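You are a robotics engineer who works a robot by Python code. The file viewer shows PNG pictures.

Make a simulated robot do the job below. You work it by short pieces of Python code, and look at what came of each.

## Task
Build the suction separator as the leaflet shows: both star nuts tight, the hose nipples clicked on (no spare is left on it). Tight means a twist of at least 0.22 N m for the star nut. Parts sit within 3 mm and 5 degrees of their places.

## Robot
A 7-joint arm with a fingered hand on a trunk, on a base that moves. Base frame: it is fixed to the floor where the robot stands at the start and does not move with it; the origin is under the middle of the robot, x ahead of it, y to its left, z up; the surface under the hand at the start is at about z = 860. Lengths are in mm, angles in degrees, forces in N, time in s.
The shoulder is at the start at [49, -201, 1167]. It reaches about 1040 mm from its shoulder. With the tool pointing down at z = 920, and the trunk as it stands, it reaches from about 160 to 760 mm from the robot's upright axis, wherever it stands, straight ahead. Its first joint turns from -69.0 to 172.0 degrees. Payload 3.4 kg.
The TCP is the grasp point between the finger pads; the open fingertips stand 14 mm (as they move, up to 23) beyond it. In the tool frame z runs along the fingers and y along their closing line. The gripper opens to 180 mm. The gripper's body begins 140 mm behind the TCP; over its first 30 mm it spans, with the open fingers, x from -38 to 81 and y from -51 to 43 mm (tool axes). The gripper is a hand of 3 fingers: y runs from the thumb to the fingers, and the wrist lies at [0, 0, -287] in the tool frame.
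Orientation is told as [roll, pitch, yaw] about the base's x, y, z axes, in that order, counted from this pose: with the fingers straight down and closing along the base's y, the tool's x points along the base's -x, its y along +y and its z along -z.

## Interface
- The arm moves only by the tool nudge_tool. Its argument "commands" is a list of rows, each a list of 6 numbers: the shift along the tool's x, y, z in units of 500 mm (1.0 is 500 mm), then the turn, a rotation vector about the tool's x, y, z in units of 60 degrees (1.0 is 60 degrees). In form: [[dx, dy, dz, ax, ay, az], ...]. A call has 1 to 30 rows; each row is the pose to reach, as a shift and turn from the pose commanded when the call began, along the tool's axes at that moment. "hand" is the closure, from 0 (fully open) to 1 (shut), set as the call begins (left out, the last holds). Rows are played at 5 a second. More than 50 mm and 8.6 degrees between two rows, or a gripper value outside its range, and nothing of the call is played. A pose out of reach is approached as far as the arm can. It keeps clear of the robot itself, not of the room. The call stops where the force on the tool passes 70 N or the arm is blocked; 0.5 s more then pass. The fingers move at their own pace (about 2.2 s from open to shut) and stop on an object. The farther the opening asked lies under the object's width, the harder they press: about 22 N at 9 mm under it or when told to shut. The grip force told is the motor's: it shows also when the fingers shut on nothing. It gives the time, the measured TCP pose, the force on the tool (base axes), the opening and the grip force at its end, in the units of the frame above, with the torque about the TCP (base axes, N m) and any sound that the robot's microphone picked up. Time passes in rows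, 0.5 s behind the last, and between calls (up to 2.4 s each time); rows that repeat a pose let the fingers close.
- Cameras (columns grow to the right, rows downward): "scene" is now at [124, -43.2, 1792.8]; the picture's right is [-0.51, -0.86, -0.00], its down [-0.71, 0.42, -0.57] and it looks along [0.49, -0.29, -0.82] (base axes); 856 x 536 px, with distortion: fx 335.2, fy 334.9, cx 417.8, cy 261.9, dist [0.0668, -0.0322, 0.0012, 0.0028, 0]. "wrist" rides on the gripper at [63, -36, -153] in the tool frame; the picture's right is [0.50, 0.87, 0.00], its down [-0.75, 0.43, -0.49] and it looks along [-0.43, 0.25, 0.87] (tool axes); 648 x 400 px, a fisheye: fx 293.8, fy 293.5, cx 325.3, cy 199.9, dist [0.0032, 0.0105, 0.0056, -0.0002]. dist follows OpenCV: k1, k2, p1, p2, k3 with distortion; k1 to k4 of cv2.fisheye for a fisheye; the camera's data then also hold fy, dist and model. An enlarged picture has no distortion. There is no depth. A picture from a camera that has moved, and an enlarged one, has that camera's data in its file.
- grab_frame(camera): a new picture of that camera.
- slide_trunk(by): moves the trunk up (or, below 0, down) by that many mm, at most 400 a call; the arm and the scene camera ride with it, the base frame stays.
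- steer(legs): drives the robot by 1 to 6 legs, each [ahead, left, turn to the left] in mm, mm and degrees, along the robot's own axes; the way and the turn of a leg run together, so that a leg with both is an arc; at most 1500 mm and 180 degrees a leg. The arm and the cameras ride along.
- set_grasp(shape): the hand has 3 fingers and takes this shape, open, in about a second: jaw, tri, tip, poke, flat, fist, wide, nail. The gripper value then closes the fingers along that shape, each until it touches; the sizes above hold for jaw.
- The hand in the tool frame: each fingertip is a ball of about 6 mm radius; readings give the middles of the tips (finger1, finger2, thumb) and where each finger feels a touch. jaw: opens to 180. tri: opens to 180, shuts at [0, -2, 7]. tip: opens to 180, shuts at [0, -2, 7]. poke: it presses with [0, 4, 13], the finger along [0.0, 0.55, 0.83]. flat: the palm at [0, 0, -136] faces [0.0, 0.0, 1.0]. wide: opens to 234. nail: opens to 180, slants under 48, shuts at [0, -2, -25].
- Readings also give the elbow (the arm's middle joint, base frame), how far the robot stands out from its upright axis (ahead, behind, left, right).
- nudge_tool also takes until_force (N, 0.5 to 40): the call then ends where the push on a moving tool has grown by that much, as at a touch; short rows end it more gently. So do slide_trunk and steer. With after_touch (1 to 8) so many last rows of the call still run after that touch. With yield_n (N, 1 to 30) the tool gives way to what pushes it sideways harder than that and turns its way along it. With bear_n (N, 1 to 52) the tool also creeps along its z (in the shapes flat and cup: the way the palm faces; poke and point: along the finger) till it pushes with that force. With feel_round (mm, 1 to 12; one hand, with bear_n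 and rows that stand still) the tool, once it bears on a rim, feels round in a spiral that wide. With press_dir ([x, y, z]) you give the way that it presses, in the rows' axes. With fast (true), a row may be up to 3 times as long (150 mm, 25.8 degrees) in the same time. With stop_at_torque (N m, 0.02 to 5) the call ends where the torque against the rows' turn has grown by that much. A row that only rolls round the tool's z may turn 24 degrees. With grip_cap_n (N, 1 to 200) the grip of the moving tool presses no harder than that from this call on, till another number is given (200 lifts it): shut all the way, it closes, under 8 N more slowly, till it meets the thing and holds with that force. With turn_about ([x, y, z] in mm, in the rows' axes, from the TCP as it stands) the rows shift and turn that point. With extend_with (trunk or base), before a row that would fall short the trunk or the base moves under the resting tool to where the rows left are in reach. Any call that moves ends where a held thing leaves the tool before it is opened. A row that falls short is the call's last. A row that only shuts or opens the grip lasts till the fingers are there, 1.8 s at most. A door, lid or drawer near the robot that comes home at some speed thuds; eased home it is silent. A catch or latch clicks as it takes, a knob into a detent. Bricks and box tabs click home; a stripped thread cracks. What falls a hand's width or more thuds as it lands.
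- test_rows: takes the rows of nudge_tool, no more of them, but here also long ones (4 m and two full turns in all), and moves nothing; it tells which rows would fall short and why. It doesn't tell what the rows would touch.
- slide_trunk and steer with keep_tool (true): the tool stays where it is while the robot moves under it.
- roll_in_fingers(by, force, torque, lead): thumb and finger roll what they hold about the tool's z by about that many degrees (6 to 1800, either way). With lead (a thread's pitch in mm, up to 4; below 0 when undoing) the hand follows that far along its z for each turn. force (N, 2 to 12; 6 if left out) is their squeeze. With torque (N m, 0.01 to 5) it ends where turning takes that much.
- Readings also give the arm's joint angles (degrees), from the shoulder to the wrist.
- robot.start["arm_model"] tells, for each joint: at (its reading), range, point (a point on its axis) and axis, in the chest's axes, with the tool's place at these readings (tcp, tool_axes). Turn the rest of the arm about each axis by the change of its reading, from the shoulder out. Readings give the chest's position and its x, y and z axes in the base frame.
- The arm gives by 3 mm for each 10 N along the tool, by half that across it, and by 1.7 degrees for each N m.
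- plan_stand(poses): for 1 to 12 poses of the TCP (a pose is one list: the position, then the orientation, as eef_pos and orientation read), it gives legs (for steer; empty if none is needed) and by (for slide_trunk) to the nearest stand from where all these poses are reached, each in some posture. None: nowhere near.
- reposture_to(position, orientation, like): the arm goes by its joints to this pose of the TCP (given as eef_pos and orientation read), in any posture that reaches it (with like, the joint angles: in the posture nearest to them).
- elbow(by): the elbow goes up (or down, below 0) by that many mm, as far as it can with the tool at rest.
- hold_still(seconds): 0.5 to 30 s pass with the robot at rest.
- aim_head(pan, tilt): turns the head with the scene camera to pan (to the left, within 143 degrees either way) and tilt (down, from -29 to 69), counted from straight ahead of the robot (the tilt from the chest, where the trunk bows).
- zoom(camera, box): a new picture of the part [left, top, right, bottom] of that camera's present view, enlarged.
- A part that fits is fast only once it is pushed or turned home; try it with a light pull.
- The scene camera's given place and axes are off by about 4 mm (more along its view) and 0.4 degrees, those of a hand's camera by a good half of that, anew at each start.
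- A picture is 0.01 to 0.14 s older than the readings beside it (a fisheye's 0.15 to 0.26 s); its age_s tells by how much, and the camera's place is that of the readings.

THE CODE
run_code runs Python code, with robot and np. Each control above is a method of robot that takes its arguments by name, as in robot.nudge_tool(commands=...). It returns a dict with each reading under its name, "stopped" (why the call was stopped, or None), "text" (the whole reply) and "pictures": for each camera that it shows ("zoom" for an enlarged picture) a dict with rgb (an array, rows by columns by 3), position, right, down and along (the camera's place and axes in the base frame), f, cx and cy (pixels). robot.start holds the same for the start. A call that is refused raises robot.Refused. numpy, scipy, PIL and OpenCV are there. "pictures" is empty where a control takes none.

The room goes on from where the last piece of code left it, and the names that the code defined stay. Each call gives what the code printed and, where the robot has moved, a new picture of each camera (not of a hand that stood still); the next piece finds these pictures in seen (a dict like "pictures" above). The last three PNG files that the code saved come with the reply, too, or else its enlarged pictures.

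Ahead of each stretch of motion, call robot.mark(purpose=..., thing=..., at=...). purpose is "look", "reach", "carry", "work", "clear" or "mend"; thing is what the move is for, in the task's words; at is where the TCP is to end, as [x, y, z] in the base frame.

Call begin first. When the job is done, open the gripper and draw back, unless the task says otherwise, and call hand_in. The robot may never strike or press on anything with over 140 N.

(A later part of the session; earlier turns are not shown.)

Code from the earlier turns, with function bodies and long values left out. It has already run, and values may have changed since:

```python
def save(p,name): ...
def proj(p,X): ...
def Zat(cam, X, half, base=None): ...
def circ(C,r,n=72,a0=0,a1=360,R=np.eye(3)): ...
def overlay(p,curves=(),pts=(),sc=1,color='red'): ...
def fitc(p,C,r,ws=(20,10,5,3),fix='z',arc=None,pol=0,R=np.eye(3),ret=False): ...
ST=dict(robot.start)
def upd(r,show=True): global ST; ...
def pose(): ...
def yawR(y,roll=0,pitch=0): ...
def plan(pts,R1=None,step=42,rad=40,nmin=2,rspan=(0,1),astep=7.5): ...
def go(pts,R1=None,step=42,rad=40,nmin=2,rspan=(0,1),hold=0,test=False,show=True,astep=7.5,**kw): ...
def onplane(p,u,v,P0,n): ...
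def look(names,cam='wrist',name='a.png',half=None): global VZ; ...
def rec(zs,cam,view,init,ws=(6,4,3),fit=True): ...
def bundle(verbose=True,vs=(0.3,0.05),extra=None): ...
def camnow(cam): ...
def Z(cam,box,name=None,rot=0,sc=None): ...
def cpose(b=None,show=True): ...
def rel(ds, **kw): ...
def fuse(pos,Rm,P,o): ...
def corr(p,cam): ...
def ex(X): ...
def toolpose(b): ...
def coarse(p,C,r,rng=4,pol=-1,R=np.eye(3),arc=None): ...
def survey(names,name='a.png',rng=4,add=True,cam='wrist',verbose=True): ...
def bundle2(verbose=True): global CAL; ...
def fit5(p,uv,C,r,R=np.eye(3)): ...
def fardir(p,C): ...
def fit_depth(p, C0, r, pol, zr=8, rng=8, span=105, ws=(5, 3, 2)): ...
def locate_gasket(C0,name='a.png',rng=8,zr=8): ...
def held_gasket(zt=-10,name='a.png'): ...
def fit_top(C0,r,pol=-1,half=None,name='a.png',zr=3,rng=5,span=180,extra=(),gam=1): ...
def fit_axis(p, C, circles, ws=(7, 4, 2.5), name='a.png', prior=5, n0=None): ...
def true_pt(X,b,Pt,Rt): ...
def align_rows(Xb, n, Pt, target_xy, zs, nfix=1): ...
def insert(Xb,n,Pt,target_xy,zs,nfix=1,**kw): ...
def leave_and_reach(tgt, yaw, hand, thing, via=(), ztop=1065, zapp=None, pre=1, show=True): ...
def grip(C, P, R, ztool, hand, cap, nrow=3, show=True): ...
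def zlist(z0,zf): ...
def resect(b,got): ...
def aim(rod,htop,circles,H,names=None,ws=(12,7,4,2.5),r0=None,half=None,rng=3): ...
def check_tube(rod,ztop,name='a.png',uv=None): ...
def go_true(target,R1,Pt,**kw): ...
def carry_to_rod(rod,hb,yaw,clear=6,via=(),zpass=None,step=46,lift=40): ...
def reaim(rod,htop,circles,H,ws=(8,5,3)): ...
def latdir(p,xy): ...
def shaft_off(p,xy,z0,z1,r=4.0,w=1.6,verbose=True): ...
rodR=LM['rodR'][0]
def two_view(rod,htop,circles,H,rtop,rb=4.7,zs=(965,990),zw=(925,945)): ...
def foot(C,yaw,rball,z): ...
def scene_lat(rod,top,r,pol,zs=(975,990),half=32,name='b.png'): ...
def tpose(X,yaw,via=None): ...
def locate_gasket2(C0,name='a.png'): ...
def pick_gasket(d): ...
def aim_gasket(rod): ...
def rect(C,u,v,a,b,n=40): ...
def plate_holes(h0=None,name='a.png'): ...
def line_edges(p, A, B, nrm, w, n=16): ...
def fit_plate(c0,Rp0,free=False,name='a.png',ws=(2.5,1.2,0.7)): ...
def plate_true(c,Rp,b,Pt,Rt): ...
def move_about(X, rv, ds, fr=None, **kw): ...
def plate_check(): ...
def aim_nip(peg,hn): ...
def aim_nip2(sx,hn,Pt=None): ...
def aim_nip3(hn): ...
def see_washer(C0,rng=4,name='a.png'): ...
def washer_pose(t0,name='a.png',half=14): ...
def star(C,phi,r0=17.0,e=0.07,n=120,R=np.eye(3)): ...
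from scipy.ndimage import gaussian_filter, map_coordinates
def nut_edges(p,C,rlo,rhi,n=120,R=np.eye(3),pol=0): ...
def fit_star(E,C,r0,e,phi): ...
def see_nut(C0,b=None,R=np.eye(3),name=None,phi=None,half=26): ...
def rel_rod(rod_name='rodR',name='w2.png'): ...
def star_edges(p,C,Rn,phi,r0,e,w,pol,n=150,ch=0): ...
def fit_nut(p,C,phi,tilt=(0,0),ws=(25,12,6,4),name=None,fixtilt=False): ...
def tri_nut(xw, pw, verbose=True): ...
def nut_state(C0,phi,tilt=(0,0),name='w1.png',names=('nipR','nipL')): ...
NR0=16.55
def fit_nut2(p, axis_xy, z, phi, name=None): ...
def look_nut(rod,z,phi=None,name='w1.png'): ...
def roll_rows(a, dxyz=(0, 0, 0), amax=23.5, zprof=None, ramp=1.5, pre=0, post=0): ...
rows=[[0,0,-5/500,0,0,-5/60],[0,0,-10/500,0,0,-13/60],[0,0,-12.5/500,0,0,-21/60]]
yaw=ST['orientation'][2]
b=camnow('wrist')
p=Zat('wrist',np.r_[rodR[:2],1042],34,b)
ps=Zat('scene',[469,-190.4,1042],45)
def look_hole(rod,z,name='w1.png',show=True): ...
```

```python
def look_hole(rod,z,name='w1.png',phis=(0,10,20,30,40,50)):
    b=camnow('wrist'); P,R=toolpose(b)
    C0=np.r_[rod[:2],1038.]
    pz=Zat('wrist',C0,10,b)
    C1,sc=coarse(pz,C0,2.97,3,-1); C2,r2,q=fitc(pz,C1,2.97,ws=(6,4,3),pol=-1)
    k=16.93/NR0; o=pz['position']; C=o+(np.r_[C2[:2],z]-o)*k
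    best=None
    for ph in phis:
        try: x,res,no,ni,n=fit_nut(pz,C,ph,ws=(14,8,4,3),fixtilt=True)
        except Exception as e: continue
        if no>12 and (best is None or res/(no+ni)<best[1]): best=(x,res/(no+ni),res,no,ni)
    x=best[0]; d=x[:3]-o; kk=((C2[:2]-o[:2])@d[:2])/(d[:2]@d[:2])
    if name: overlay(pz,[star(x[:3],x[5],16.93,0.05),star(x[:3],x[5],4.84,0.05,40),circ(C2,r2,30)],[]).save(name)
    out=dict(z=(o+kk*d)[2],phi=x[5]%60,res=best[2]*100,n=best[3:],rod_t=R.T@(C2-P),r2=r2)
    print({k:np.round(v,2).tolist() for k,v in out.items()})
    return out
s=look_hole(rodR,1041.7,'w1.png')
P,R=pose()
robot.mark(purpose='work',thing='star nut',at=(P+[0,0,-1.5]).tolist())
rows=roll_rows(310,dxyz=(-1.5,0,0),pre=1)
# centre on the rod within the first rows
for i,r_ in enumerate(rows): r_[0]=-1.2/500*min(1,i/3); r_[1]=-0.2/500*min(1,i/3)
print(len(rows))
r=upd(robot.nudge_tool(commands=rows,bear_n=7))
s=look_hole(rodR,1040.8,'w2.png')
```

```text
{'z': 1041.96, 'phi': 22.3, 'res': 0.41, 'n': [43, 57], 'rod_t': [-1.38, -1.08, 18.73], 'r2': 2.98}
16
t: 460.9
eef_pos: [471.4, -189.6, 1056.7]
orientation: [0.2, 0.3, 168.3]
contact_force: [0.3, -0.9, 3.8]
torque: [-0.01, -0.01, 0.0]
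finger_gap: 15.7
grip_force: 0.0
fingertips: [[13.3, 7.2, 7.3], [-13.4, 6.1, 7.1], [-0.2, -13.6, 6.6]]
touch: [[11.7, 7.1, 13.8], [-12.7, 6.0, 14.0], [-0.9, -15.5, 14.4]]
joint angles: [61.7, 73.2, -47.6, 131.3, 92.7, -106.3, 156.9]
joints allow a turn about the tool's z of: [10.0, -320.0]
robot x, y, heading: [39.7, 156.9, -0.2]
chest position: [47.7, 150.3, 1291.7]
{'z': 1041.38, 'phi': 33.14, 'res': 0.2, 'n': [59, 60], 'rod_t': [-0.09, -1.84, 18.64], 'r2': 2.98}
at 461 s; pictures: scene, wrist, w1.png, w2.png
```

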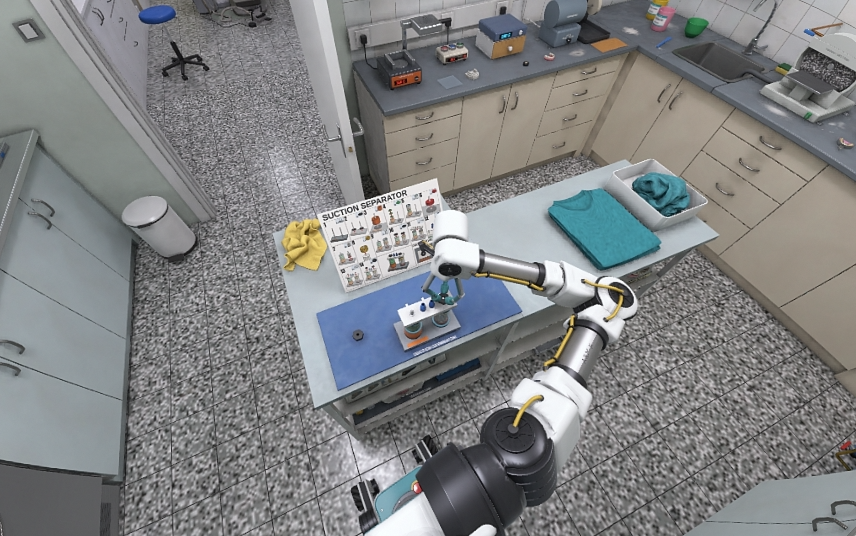

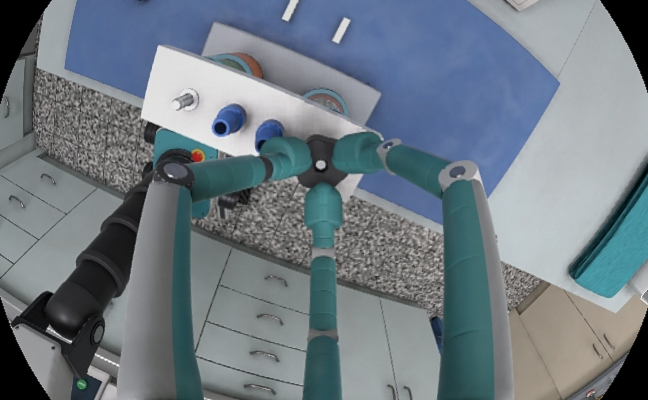

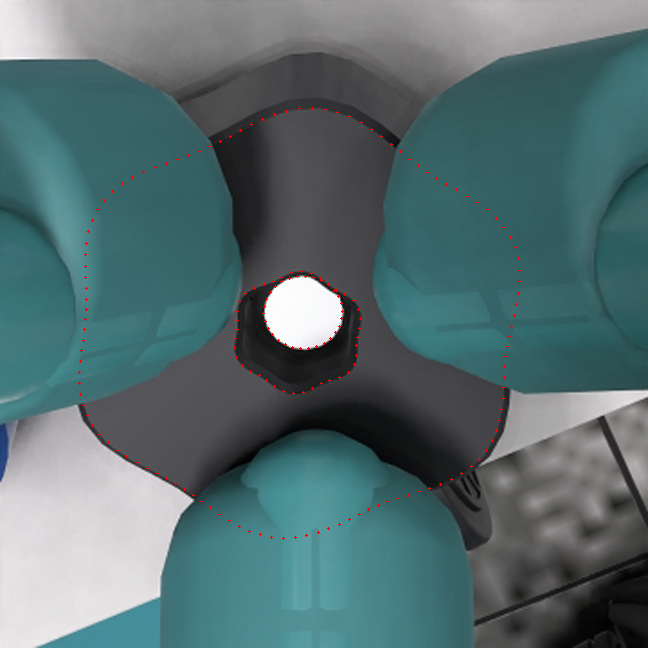

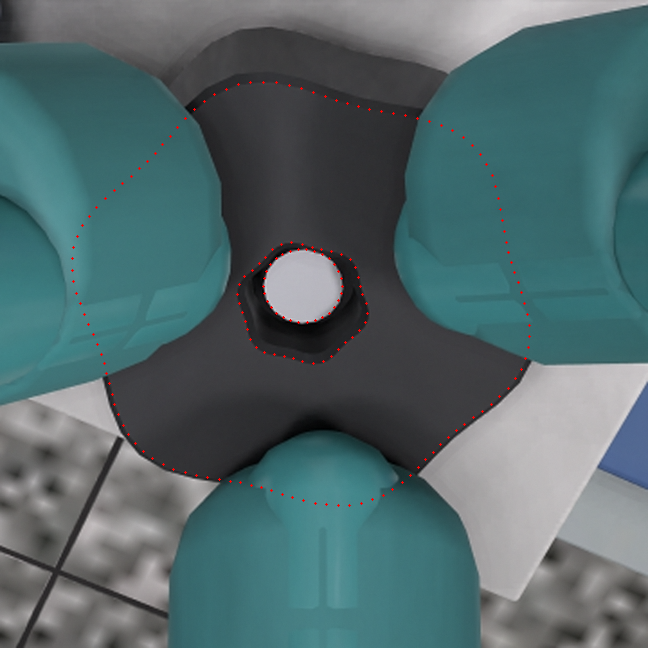

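```python
P,R=pose()
robot.mark(purpose='work',thing='star nut',at=(P+[0,0,-2]).tolist())
r=upd(robot.nudge_tool(commands=[[0,0,-3/500,0,0,0],[0,0,-4.5/500,0,0,-10/60],[0,0,-4.5/500,0,0,-30/60],[0,0,-4.5/500,0,0,-45/60]]),False)
rows=roll_rows(-265,zprof=lambda i,n:{n-2:1.5,n-1:3.2}.get(i,0))
r=upd(robot.nudge_tool(commands=rows,hand=0.935))
s=look_hole(rodR,1041.4,'w1.png')
```

```text
t: 465.5
eef_pos: [470.3, -189.9, 1056.6]
orientation: [-0.3, -0.2, 118.3]
contact_force: [1.0, -0.5, 2.7]
torque: [0.01, -0.01, -0.01]
finger_gap: 10.4
grip_force: 0.0
fingertips: [[10.6, 6.9, 7.2], [-10.8, 5.9, 7.4], [-0.2, -12.4, 7.5]]
touch: [[9.9, 7.2, 14.2], [-8.4, 7.9, 14.7], [1.0, -13.1, 15.4]]
joint angles: [58.4, 72.5, -43.7, 131.2, 92.6, -107.3, -153.3]
joints allow a turn about the tool's z of: [320.0, -10.0]
robot x, y, heading: [39.7, 156.9, -0.2]
chest position: [48.9, 150.2, 1292.0]
{'z': 1041.36, 'phi': 33.9, 'res': 0.38, 'n': [37, 53], 'rod_t': [-0.25, -0.95, 18.87], 'r2': 2.99}
at 466 s; pictures: scene, wrist, w1.png
```

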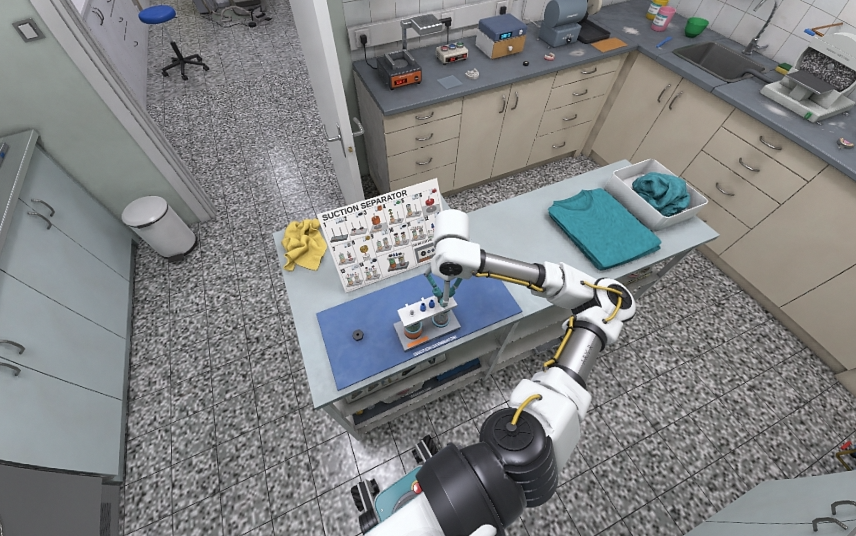

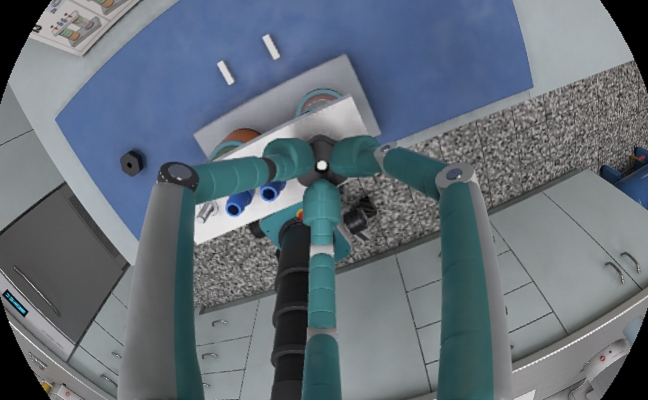

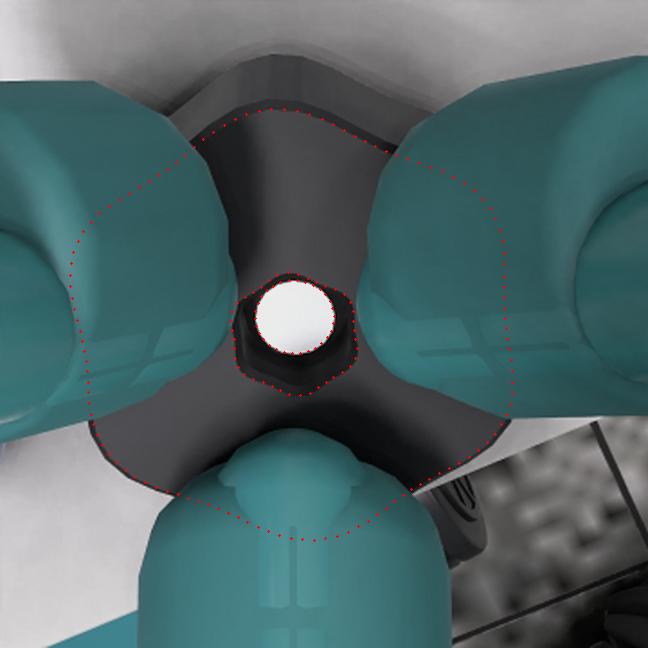

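```python
rows=roll_rows(310,pre=1)
r=upd(robot.nudge_tool(commands=rows,bear_n=12,stop_at_torque=0.2))
s=look_hole(rodR,1040.6,'w1.png')
```

```text
t: 469.6
eef_pos: [470.2, -190.7, 1055.1]
orientation: [-0.1, 0.5, 168.3]
contact_force: [0.0, -1.8, 12.1]
torque: [0.0, 0.04, 0.03]
finger_gap: 11.5
grip_force: 0.3
fingertips: [[7.6, 4.8, 5.8], [-6.3, 7.1, 6.2], [-0.1, -8.5, 6.5]]
touch: [[7.1, 4.8, 12.7], [-8.1, 3.3, 13.0], [-0.6, -9.9, 13.3]]
joint angles: [56.3, 72.1, -41.7, 131.3, 91.6, -107.8, 156.5]
joints allow a turn about the tool's z of: [10.0, -320.0]
robot x, y, heading: [39.7, 156.9, -0.2]
chest position: [47.2, 150.5, 1292.4]
{'z': 1039.51, 'phi': 19.37, 'res': 1.03, 'n': [26, 12], 'rod_t': [-1.2, -1.63, 16.93], 'r2': 2.4}
at 470 s; pictures: scene, wrist, w1.png
```

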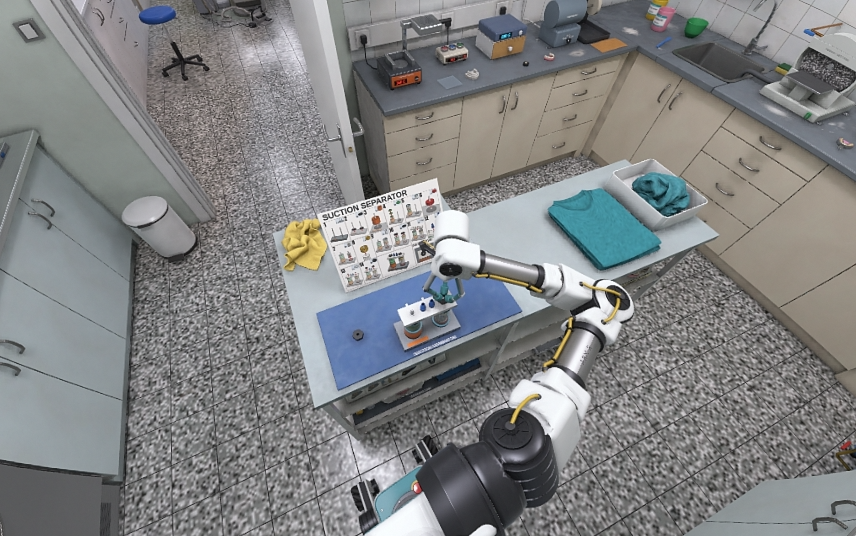

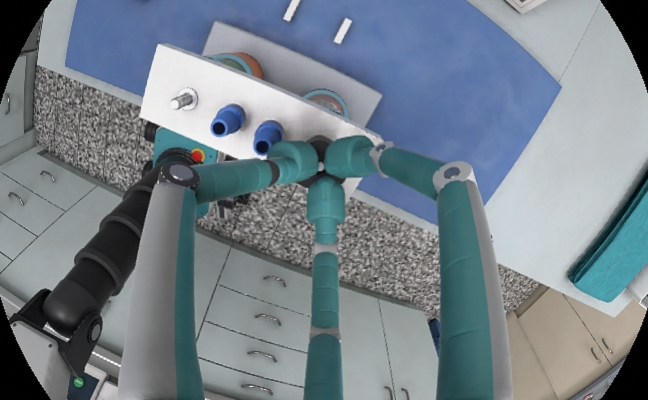

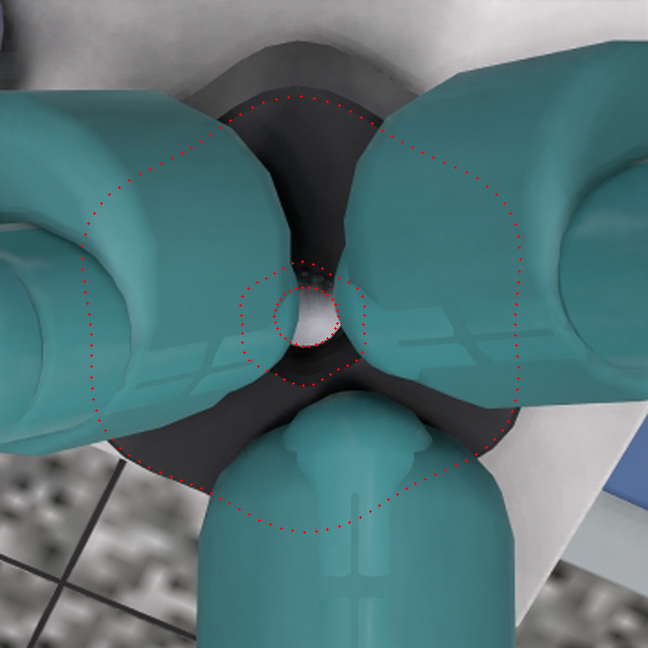

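```python
def wind_back(a=-310,lift=6.0,down=2.0,**kw):
    rows=roll_rows(a,pre=1,zprof=lambda i,n:{n-2:-lift+(lift-down)*0.45,n-1:-down}.get(i,-lift))
    rows[0]=[0,0,-lift*0.8/500,0,0,0]
    return upd(robot.nudge_tool(commands=rows,**kw))
r=wind_back(lift=7.5,down=3.0)
s=look_hole(rodR,1040.4,'w1.png')
```

```text
Traceback (most recent call last):
  File "code230", line 5, in <module>
    r=wind_back(lift=7.5,down=3.0)
  File "code230", line 4, in wind_back
    return upd(robot.nudge_tool(commands=rows,**kw))
               ~~~~~~~~~~~~~~~~^^^^^^^^^^^^^^^^^^^^
Refused: row 16 steps farther than a row can; nothing moved
at 470 s; pictures: scene, wrist
```

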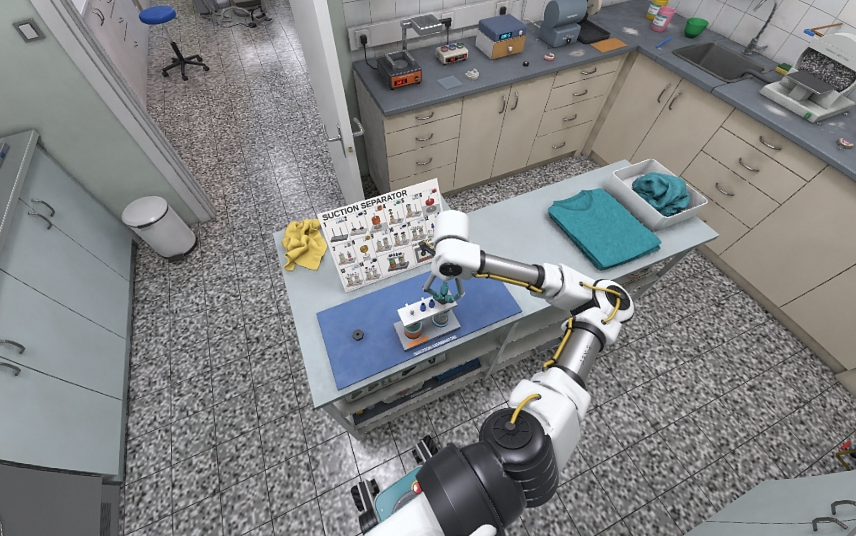

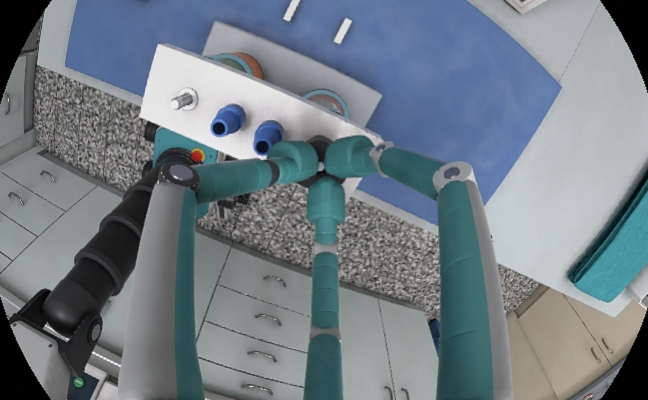

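```python
def wind_back(a=-310,lift=8.0,down=4.5,**kw):
    def zp(i,n):
        return -max(down,min(lift,down+1.7*(n-1-i)))
    rows=roll_rows(a,pre=1,zprof=zp)
    rows[0]=[0,0,-(lift-1.6)/500,0,0,0]
    return upd(robot.nudge_tool(commands=rows,**kw))
r=wind_back(lift=8,down=4.8)
s=look_hole(rodR,1040.6,'w1.png')
```

```text
t: 473.3
eef_pos: [469.9, -189.5, 1054.9]
orientation: [-0.2, 0.0, 118.3]
contact_force: [-0.4, 0.3, 5.1]
torque: [-0.06, -0.04, -0.01]
finger_gap: 12.4
grip_force: 0.0
fingertips: [[9.8, 6.8, 7.1], [-9.5, 5.3, 6.7], [-0.6, -12.0, 7.8]]
touch: [[10.4, 4.7, 13.9], [-8.7, 7.5, 13.7], [-0.2, -12.2, 14.7]]
joint angles: [58.7, 72.3, -43.7, 131.1, 92.7, -107.8, -153.1]
joints allow a turn about the tool's z of: [320.0, -10.0]
robot x, y, heading: [39.8, 156.9, -0.2]
chest position: [49.9, 150.1, 1290.3]
{'z': 1040.9, 'phi': 20.32, 'res': 0.23, 'n': [34, 48], 'rod_t': [-0.02, -0.82, 17.09], 'r2': 2.98}
at 473 s; pictures: scene, wrist, w1.png
```

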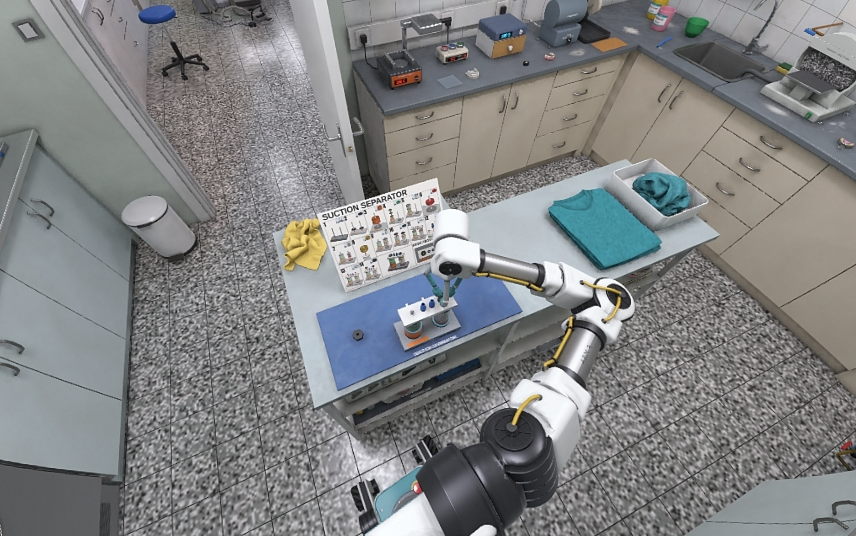

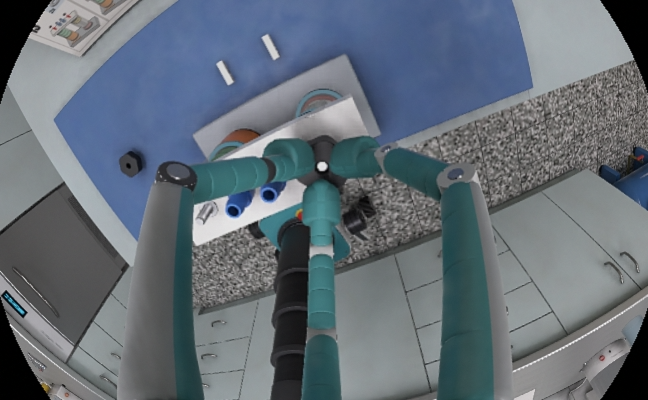

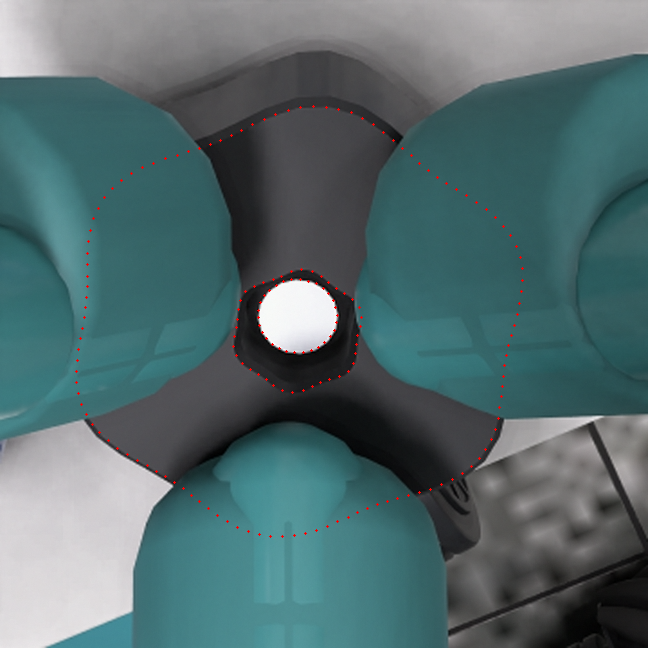

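```python
rows=roll_rows(215,amax=11,pre=0)
print(len(rows))
r=upd(robot.nudge_tool(commands=rows,bear_n=8,stop_at_torque=0.2))
s=look_hole(rodR,1040.3,'w1.png')
```

```text
21
t: 478.0
eef_pos: [469.7, -189.4, 1054.9]
orientation: [0.3, -0.2, -96.2]
contact_force: [-2.3, 0.5, 7.7]
torque: [0.03, 0.02, 0.02]
finger_gap: 12.1
grip_force: 0.0
fingertips: [[9.8, 6.8, 7.1], [-10.5, 5.6, 6.4], [0.5, -12.6, 7.4]]
touch: [[11.4, 5.1, 14.5], [-10.9, 4.5, 15.4], [-0.2, -14.0, 13.9]]
joint angles: [57.6, 72.0, -42.6, 131.2, 92.2, -108.1, 61.4]
joints allow a turn about the tool's z of: [110.0, -230.0]
robot x, y, heading: [39.7, 156.9, -0.2]
chest position: [48.8, 150.4, 1290.5]
{'z': 1040.6, 'phi': 52.0, 'res': 0.4, 'n': [45, 54], 'rod_t': [0.76, -1.59, 17.1], 'r2': 2.97}
at 478 s; pictures: scene, wrist, w1.png
```

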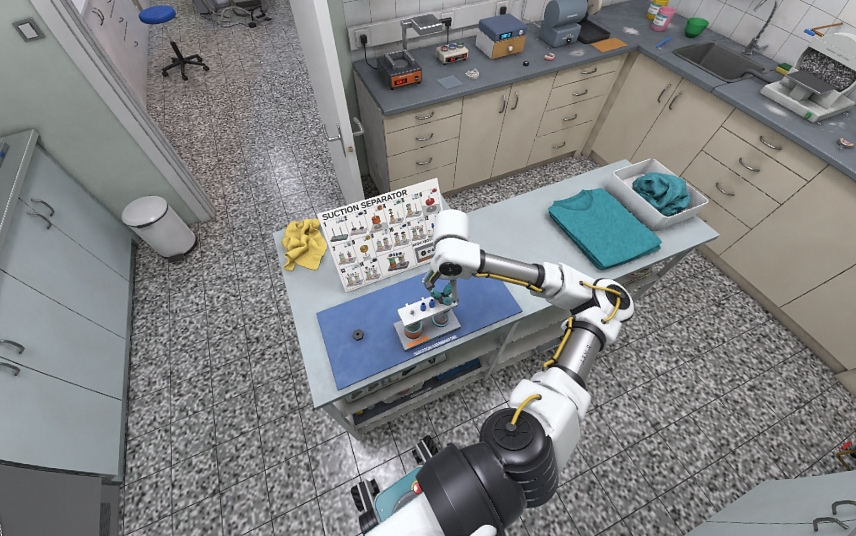

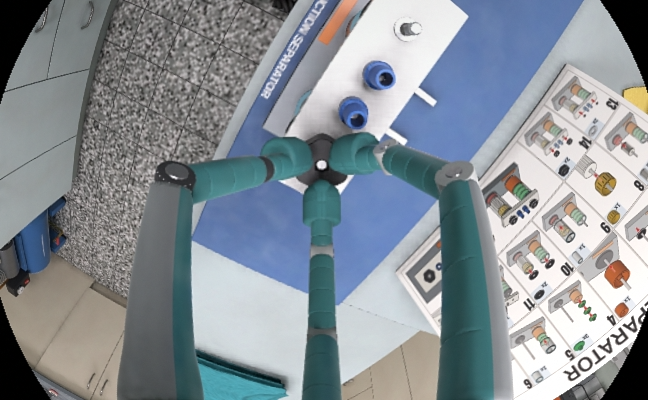

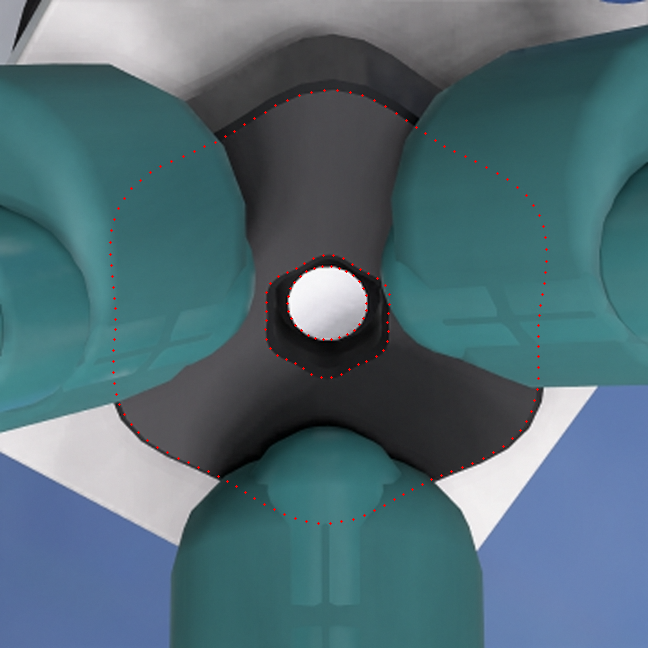

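```python
rows=roll_rows(72,pre=0)
r=upd(robot.nudge_tool(commands=rows,bear_n=8,stop_at_torque=0.2))
s=look_hole(rodR,1040.4,'w1.png')
```

```text
t: 479.6
eef_pos: [470.4, -190.2, 1055.3]
orientation: [0.3, 0.4, -168.3]
contact_force: [1.0, -2.0, 7.4]
torque: [-0.05, 0.01, 0.04]
finger_gap: 12.8
grip_force: 0.1
fingertips: [[10.3, 6.7, 7.2], [-10.0, 7.6, 6.8], [0.5, -12.6, 7.4]]
touch: [[10.1, 5.5, 14.5], [-11.2, 5.1, 13.7], [-2.7, -14.0, 14.0]]
joint angles: [57.3, 72.1, -42.2, 131.3, 92.0, -108.1, 133.4]
joints allow a turn about the tool's z of: [30.0, -300.0]
robot x, y, heading: [39.7, 156.9, -0.2]
chest position: [49.3, 150.1, 1290.5]
{'z': 1040.52, 'phi': 16.01, 'res': 0.16, 'n': [43, 48], 'rod_t': [-0.79, -2.7, 17.47], 'r2': 2.98}
at 480 s; pictures: scene, wrist, w1.png
```

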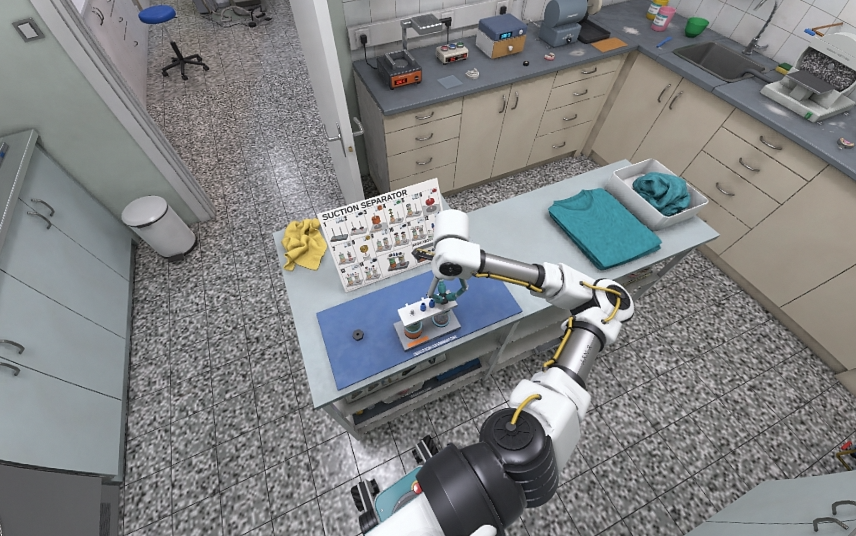

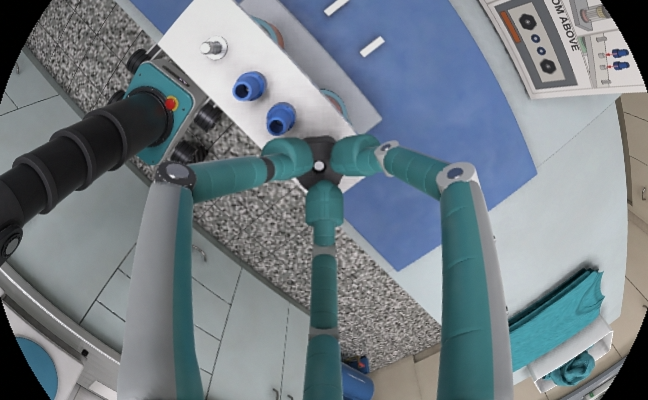

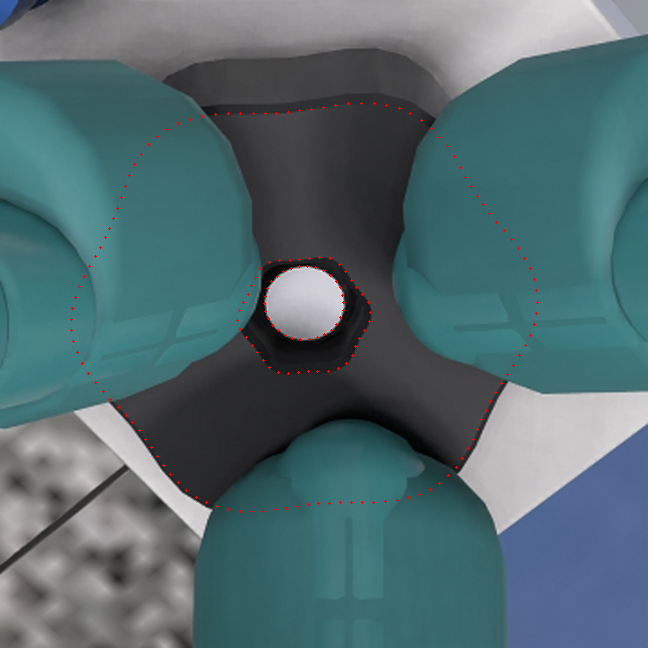

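```python
robot.mark(purpose='reach',thing='star nut',at=[469.6,-189.6,1041.5])
r=upd(robot.nudge_tool(commands=[[0,0,-4.5/500,0,0,0],[0,0,-5.5/500,0,0,-14/60],[0,0,-5.5/500,0,0,-32/60]]),False)
P,R=pose(); print(P,ST['orientation'])
a=-(-104-ST['orientation'][2]); dz=P[2]-1041.5
rows=[[0,0,0,0,0,a*0.45/60],[0,0,0,0,0,a*0.8/60],[0,0,dz*0.3/500,0,0,a/60],[0,0,dz*0.75/500,0,0,a/60],[0,0,dz/500,0,0,a/60]]
r=upd(robot.nudge_tool(commands=rows,hand=0.765))
s=look_nut(rodR,1040.5,16)
```

```text
[ 470.1 -190.3 1058.4] [-0.1, 0.2, -136.8]
t: 482.2
eef_pos: [471.7, -190.1, 1040.8]
orientation: [0.1, 0.4, -104.3]
contact_force: [-0.1, -0.3, 0.2]
torque: [-0.03, -0.03, -0.01]
finger_gap: 43.0
grip_force: 0.0
fingertips: [[24.7, 14.2, 6.8], [-24.6, 14.3, 6.7], [0.0, -27.4, 6.8]]
joint angles: [54.2, 72.2, -42.2, 131.4, 89.9, -106.2, 68.8]
joints allow a turn about the tool's z of: [100.0, -240.0]
robot x, y, heading: [39.7, 156.9, -0.2]
chest position: [48.8, 150.1, 1294.3]
{'C': [469.53, -189.07, 1040.49], 'phi': 15.8, 'res': 0.0, 'tool': [0.38, -2.35, 0.4], 'zrel': 1040.43, 'rod_t': [0.35, -2.32, 2.89], 'r2': 2.98}
at 482 s; pictures: scene, wrist, w1.png
```

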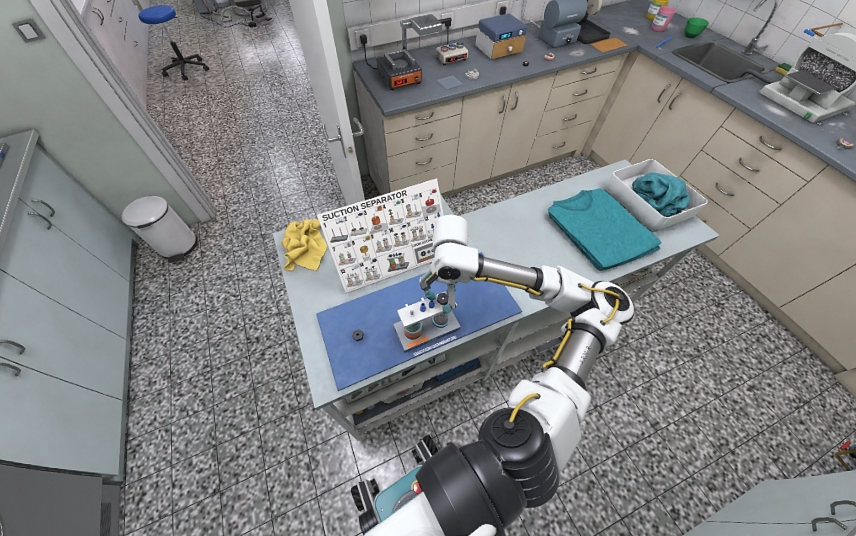

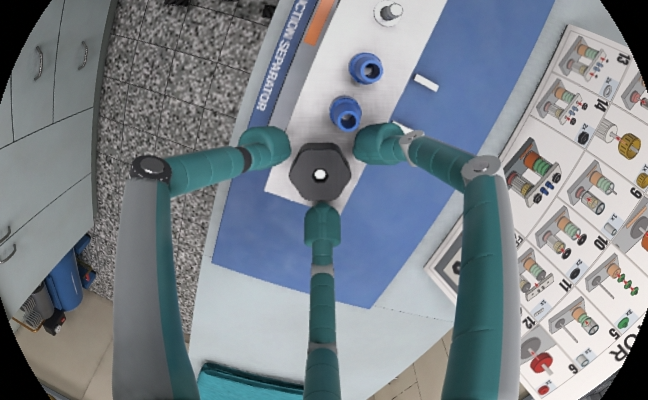

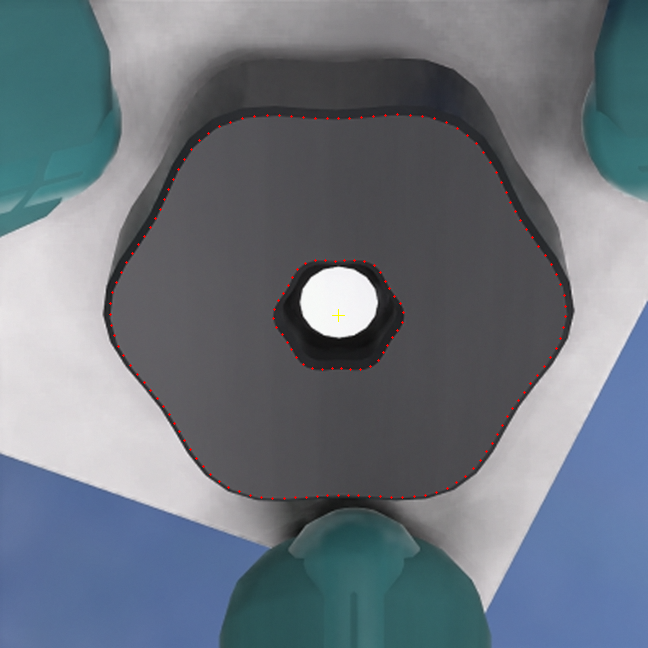

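```python
GN=np.array([0.5,-1.1])
def wrap(a): return (a+180)%360-180
def stroke(a,cap=12,lim=0.16,shift=(0,0),amax=23.5,dz=0.2):
    sh=np.array([shift[0],shift[1],0.])
    rows=roll_rows(a,dxyz=(0,0,dz),amax=amax)
    rows=[[0.]*6]+rows
    if np.any(sh):
        rows=[[0.]*6]+rows
        for r_ in rows: r_[0]+=sh[0]/500; r_[1]+=sh[1]/500
    r=upd(robot.nudge_tool(commands=rows,hand=1.0,grip_cap_n=cap,stop_at_torque=lim),False)
    print('turn: t',r['t'],'yaw',r['orientation'][2],'F',r['contact_force'],'T',r['torque'],'gap',r['finger_gap'],'grip',r['grip_force'],'|',r['stopped'],r.get('sound',''))
    return r
def back(yaw1,shift=(0,0,0),hand=0.775):
    a=-wrap(yaw1-ST['orientation'][2])
    rows=[[0.]*6]+roll_rows(a,dxyz=shift)
    r=upd(robot.nudge_tool(commands=rows,hand=hand),False)
    print('back: t',r['t'],'pos',r['eef_pos'],'ori',r['orientation'],'F',r['contact_force'],'T',r['torque'],'gap',r['finger_gap'],'touch' in r,'|',r['stopped'])
    return r
P,R=pose()
robot.mark(purpose='work',thing='star nut',at=[469.6,-189.6,1040.5])
r=stroke(52.7,shift=(-0.2,-1.2)); ps=Zat('scene',[469,-190.4,1042],45); save(ps,'w2.png')
r=back(-97); s=look_nut(rodR,1040.3,23)
for i in range(2):
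    if r['stopped']: break
    r=stroke(60)
    if r['stopped']: break
    r=back(-97); s=look_nut(rodR,s['zrel']-0.2,23)
```

```text
turn: t 483.9 yaw -156.6 F [1.5, 1.3, -0.2] T [-0.02, -0.02, 0.05] gap 32.1 grip 11.4 | None 
back: t 486.1 pos [468.3, -190.4, 1040.1] ori [0.1, 0.0, -97.2] F [-0.2, -0.4, -0.2] T [0.02, 0.0, 0.02] gap 40.2 False | None
{'C': [468.78, -189.77, 1040.26], 'phi': 32.77, 'res': 0.0, 'tool': [0.46, 0.18, -0.27], 'zrel': 1040.27, 'rod_t': [0.47, 0.19, 1.99], 'r2': 2.98}
turn: t 488.3 yaw -157.2 F [3.1, 0.1, -0.3] T [0.0, -0.02, 0.03] gap 31.5 grip 11.8 | None 
back: t 490.4 pos [469.2, -189.4, 1039.9] ori [0.4, 0.4, -96.9] F [0.4, -0.4, 0.9] T [0.02, -0.01, -0.01] gap 40.1 False | None
{'C': [468.58, -189.18, 1040.11], 'phi': 36.28, 'res': 0.0, 'tool': [0.24, -0.78, -0.33], 'zrel': 1040.15, 'rod_t': [0.24, -0.82, 1.77], 'r2': 2.98}
turn: t 492.7 yaw -157.0 F [-0.2, 2.8, 0.0] T [-0.05, 0.0, -0.01] gap 30.5 grip 11.8 | None 
back: t 495.1 pos [468.3, -189.6, 1039.1] ori [0.0, -0.1, -96.7] F [0.6, -0.3, -0.5] T [0.02, -0.01, 0.01] gap 39.9 False | None
{'C': [468.41, -188.63, 1039.88], 'phi': 36.41, 'res': 0.02, 'tool': [1.1, -0.48, -0.84], 'zrel': 1039.92, 'rod_t': [1.1, -0.51, 1.04], 'r2': 2.98}
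at 495 s; pictures: scene, wrist, w2.png, w1.png
```

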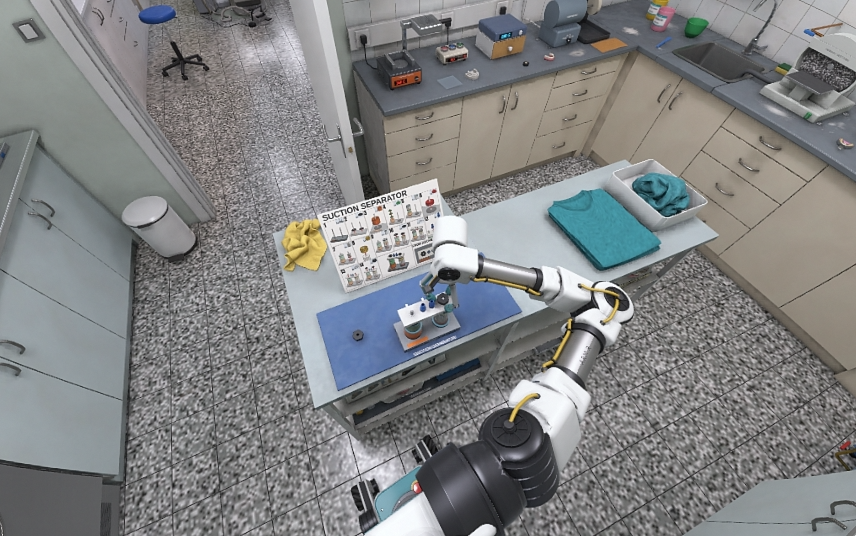

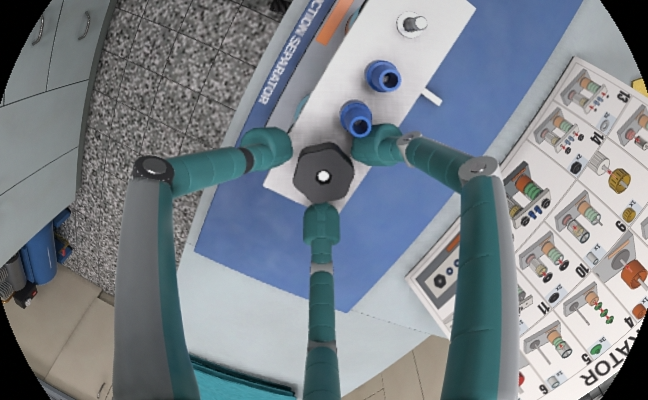

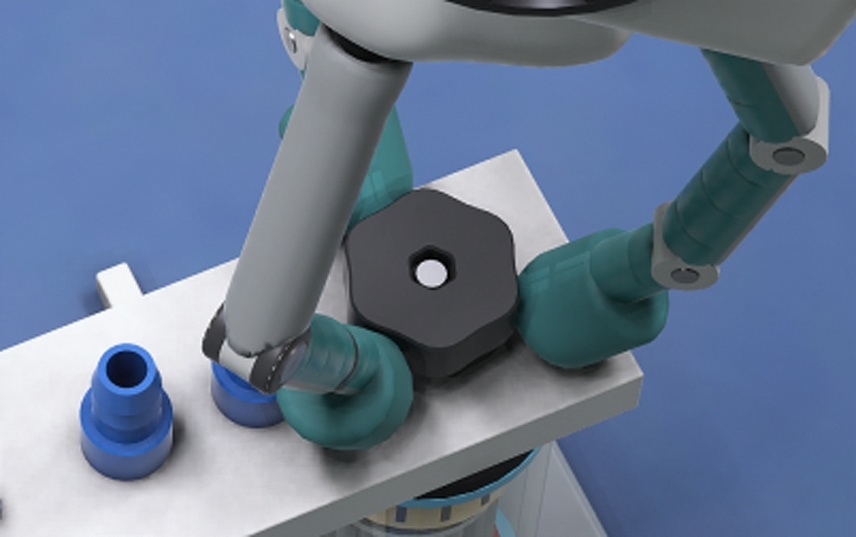

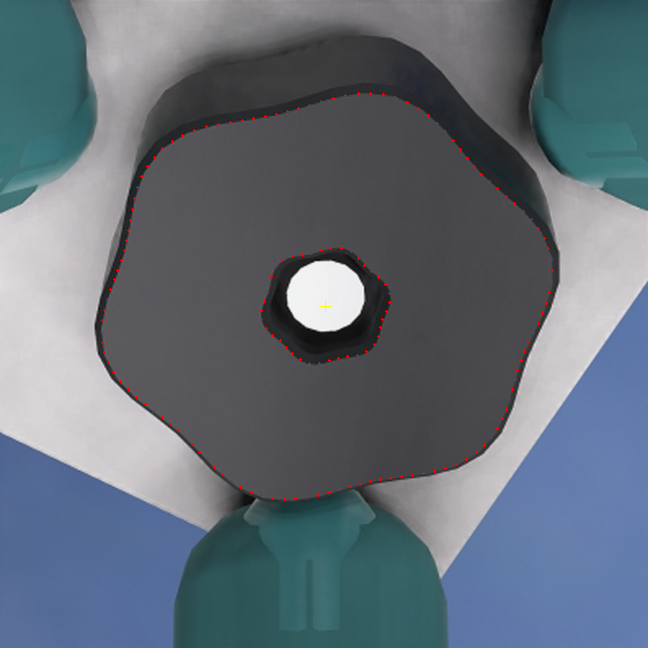

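```python
hist=[]
def run_down(rod,yaw0,s,n=8,zstop=None,lim=0.16):
    for i in range(n):
        r=stroke(60,dz=0.0,lim=lim)
        if r['stopped']: return s,'stopped'
        if abs(r['torque'][2])>0.11: return s,'torque'
        # re-centre on the way back if the last look was off
        e=s['rod_t'][:2]-GN; sh=np.zeros(3)
        if np.hypot(*e)>1.3:
            R0=yawR(yaw0); Rn=pose()[1]; sh=Rn.T@(R0@np.r_[e*0.6,0])
        r=back(yaw0,shift=sh)
        if r['stopped']: return s,'backstop'
        s=look_nut(rod,s['zrel']-0.2,s['phi']); hist.append(s)
        if zstop and s['zrel']<zstop: return s,'z'
    return s,'n'
s,why=run_down(rodR,-97,s,n=9,zstop=1037.9); print(why)
```

```text
turn: t 497.0 yaw -156.9 F [-0.4, 2.2, 0.5] T [0.01, 0.01, 0.03] gap 30.9 grip 8.4 | None 
back: t 499.4 pos [468.4, -190.7, 1040.1] ori [0.3, 0.1, -97.0] F [0.1, 0.2, 0.8] T [-0.02, -0.01, -0.02] gap 39.0 False | None
{'C': [468.7, -189.9, 1040.61], 'phi': 37.65, 'res': 0.0, 'tool': [0.86, -0.11, -0.42], 'zrel': 1039.72, 'rod_t': [0.49, 0.09, 2.19], 'r2': 3.0}
turn: t 501.6 yaw -157.2 F [0.7, 3.4, -0.1] T [-0.02, -0.04, 0.02] gap 31.7 grip 11.5 | None 
back: t 504.2 pos [469.1, -189.4, 1040.7] ori [0.0, 0.4, -97.0] F [-0.2, -0.6, 0.2] T [0.01, 0.01, 0.02] gap 40.7 False | None
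{'C': [468.96, -187.9, 1041.2], 'phi': 39.87, 'res': 0.0, 'tool': [1.54, -0.46, -0.41], 'zrel': 1039.56, 'rod_t': [0.84, -0.11, 2.78], 'r2': 3.01}
turn: t 506.5 yaw -157.0 F [0.3, 2.4, 0.5] T [0.01, -0.05, 0.01] gap 31.9 grip 12.3 | None 
back: t 508.7 pos [469.2, -189.5, 1039.6] ori [0.1, 0.3, -96.9] F [-0.9, 0.5, -0.5] T [-0.04, 0.0, 0.0] gap 40.6 False | None
{'C': [469.86, -188.23, 1039.28], 'phi': 40.64, 'res': 0.01, 'tool': [1.42, 0.41, 0.44], 'zrel': 1039.32, 'rod_t': [1.42, 0.4, 1.72], 'r2': 2.98}
turn: t 511.0 yaw -156.9 F [0.4, 1.3, 0.2] T [0.02, -0.02, 0.03] gap 32.7 grip 12.2 | None 
back: t 513.2 pos [468.9, -189.0, 1039.1] ori [0.1, -0.1, -97.0] F [1.2, -1.2, -0.4] T [0.03, -0.01, -0.03] gap 40.3 False | None
{'C': [468.31, -188.66, 1039.29], 'phi': 43.79, 'res': 0.0, 'tool': [0.47, -0.69, -0.14], 'zrel': 1039.16, 'rod_t': [0.4, -0.68, 1.15], 'r2': 2.98}
turn: t 515.0 yaw -156.9 F [-0.5, 1.6, -0.2] T [0.03, 0.0, 0.03] gap 32.0 grip 12.0 | None 
back: t 517.1 pos [470.1, -189.3, 1040.1] ori [0.1, 0.1, -97.1] F [-0.9, 0.5, 0.6] T [0.0, 0.0, -0.01] gap 38.8 False | None
{'C': [468.61, -188.89, 1040.12], 'phi': 47.83, 'res': 0.0, 'tool': [0.36, -1.62, 0.05], 'zrel': 1038.97, 'rod_t': [-0.13, -1.38, 2.17], 'r2': 3.0}
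turn: t 519.0 yaw -157.0 F [-2.7, 0.9, -0.2] T [-0.01, 0.06, 0.04] gap 30.4 grip 12.2 | None 
back: t 521.3 pos [470.4, -188.9, 1039.5] ori [0.0, 0.0, -97.1] F [0.3, -0.4, 0.1] T [0.03, 0.03, 0.02] gap 39.0 False | None
{'C': [469.31, -188.45, 1039.35], 'phi': 48.45, 'res': 0.01, 'tool': [0.33, -1.35, 0.1], 'zrel': 1038.76, 'rod_t': [0.07, -1.24, 1.45], 'r2': 2.99}
turn: t 523.6 yaw -157.1 F [0.7, 0.7, 0.1] T [-0.04, -0.02, 0.02] gap 30.4 grip 7.8 | None 
back: t 525.9 pos [471.2, -189.6, 1039.6] ori [0.1, 0.2, -97.1] F [0.4, 0.1, -0.3] T [0.05, 0.02, -0.01] gap 40.3 False | None
{'C': [469.41, -189.45, 1038.36], 'phi': 50.09, 'res': 0.0, 'tool': [-0.15, -2.03, 1.24], 'zrel': 1038.49, 'rod_t': [-0.1, -2.05, 1.6], 'r2': 2.98}
turn: t 528.2 yaw -157.1 F [0.7, -1.8, 1.5] T [-0.01, -0.04, 0.05] gap 31.9 grip 11.6 | None 
back: t 530.6 pos [470.3, -190.1, 1039.2] ori [0.1, 0.0, -96.9] F [-0.2, -1.1, 0.4] T [-0.04, 0.01, -0.01] gap 40.3 False | None
{'C': [468.69, -188.83, 1038.52], 'phi': 49.38, 'res': 0.0, 'tool': [1.27, -1.86, 0.74], 'zrel': 1038.31, 'rod_t': [1.18, -1.83, 1.26], 'r2': 2.98}
turn: t 532.9 yaw -156.8 F [-1.5, -1.1, 0.4] T [-0.01, 0.0, 0.03] gap 32.9 grip 12.2 | None 
back: t 535.6 pos [469.3, -189.6, 1039.8] ori [0.0, 0.3, -97.4] F [-0.1, 0.7, 0.1] T [0.0, 0.0, 0.02] gap 40.2 False | None
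{'C': [468.61, -189.35, 1038.28], 'phi': 50.02, 'res': 0.0, 'tool': [0.19, -0.95, 1.54], 'zrel': 1038.14, 'rod_t': [0.11, -0.94, 1.82], 'r2': 2.98}
n
at 536 s; pictures: scene, wrist, w1.png
```

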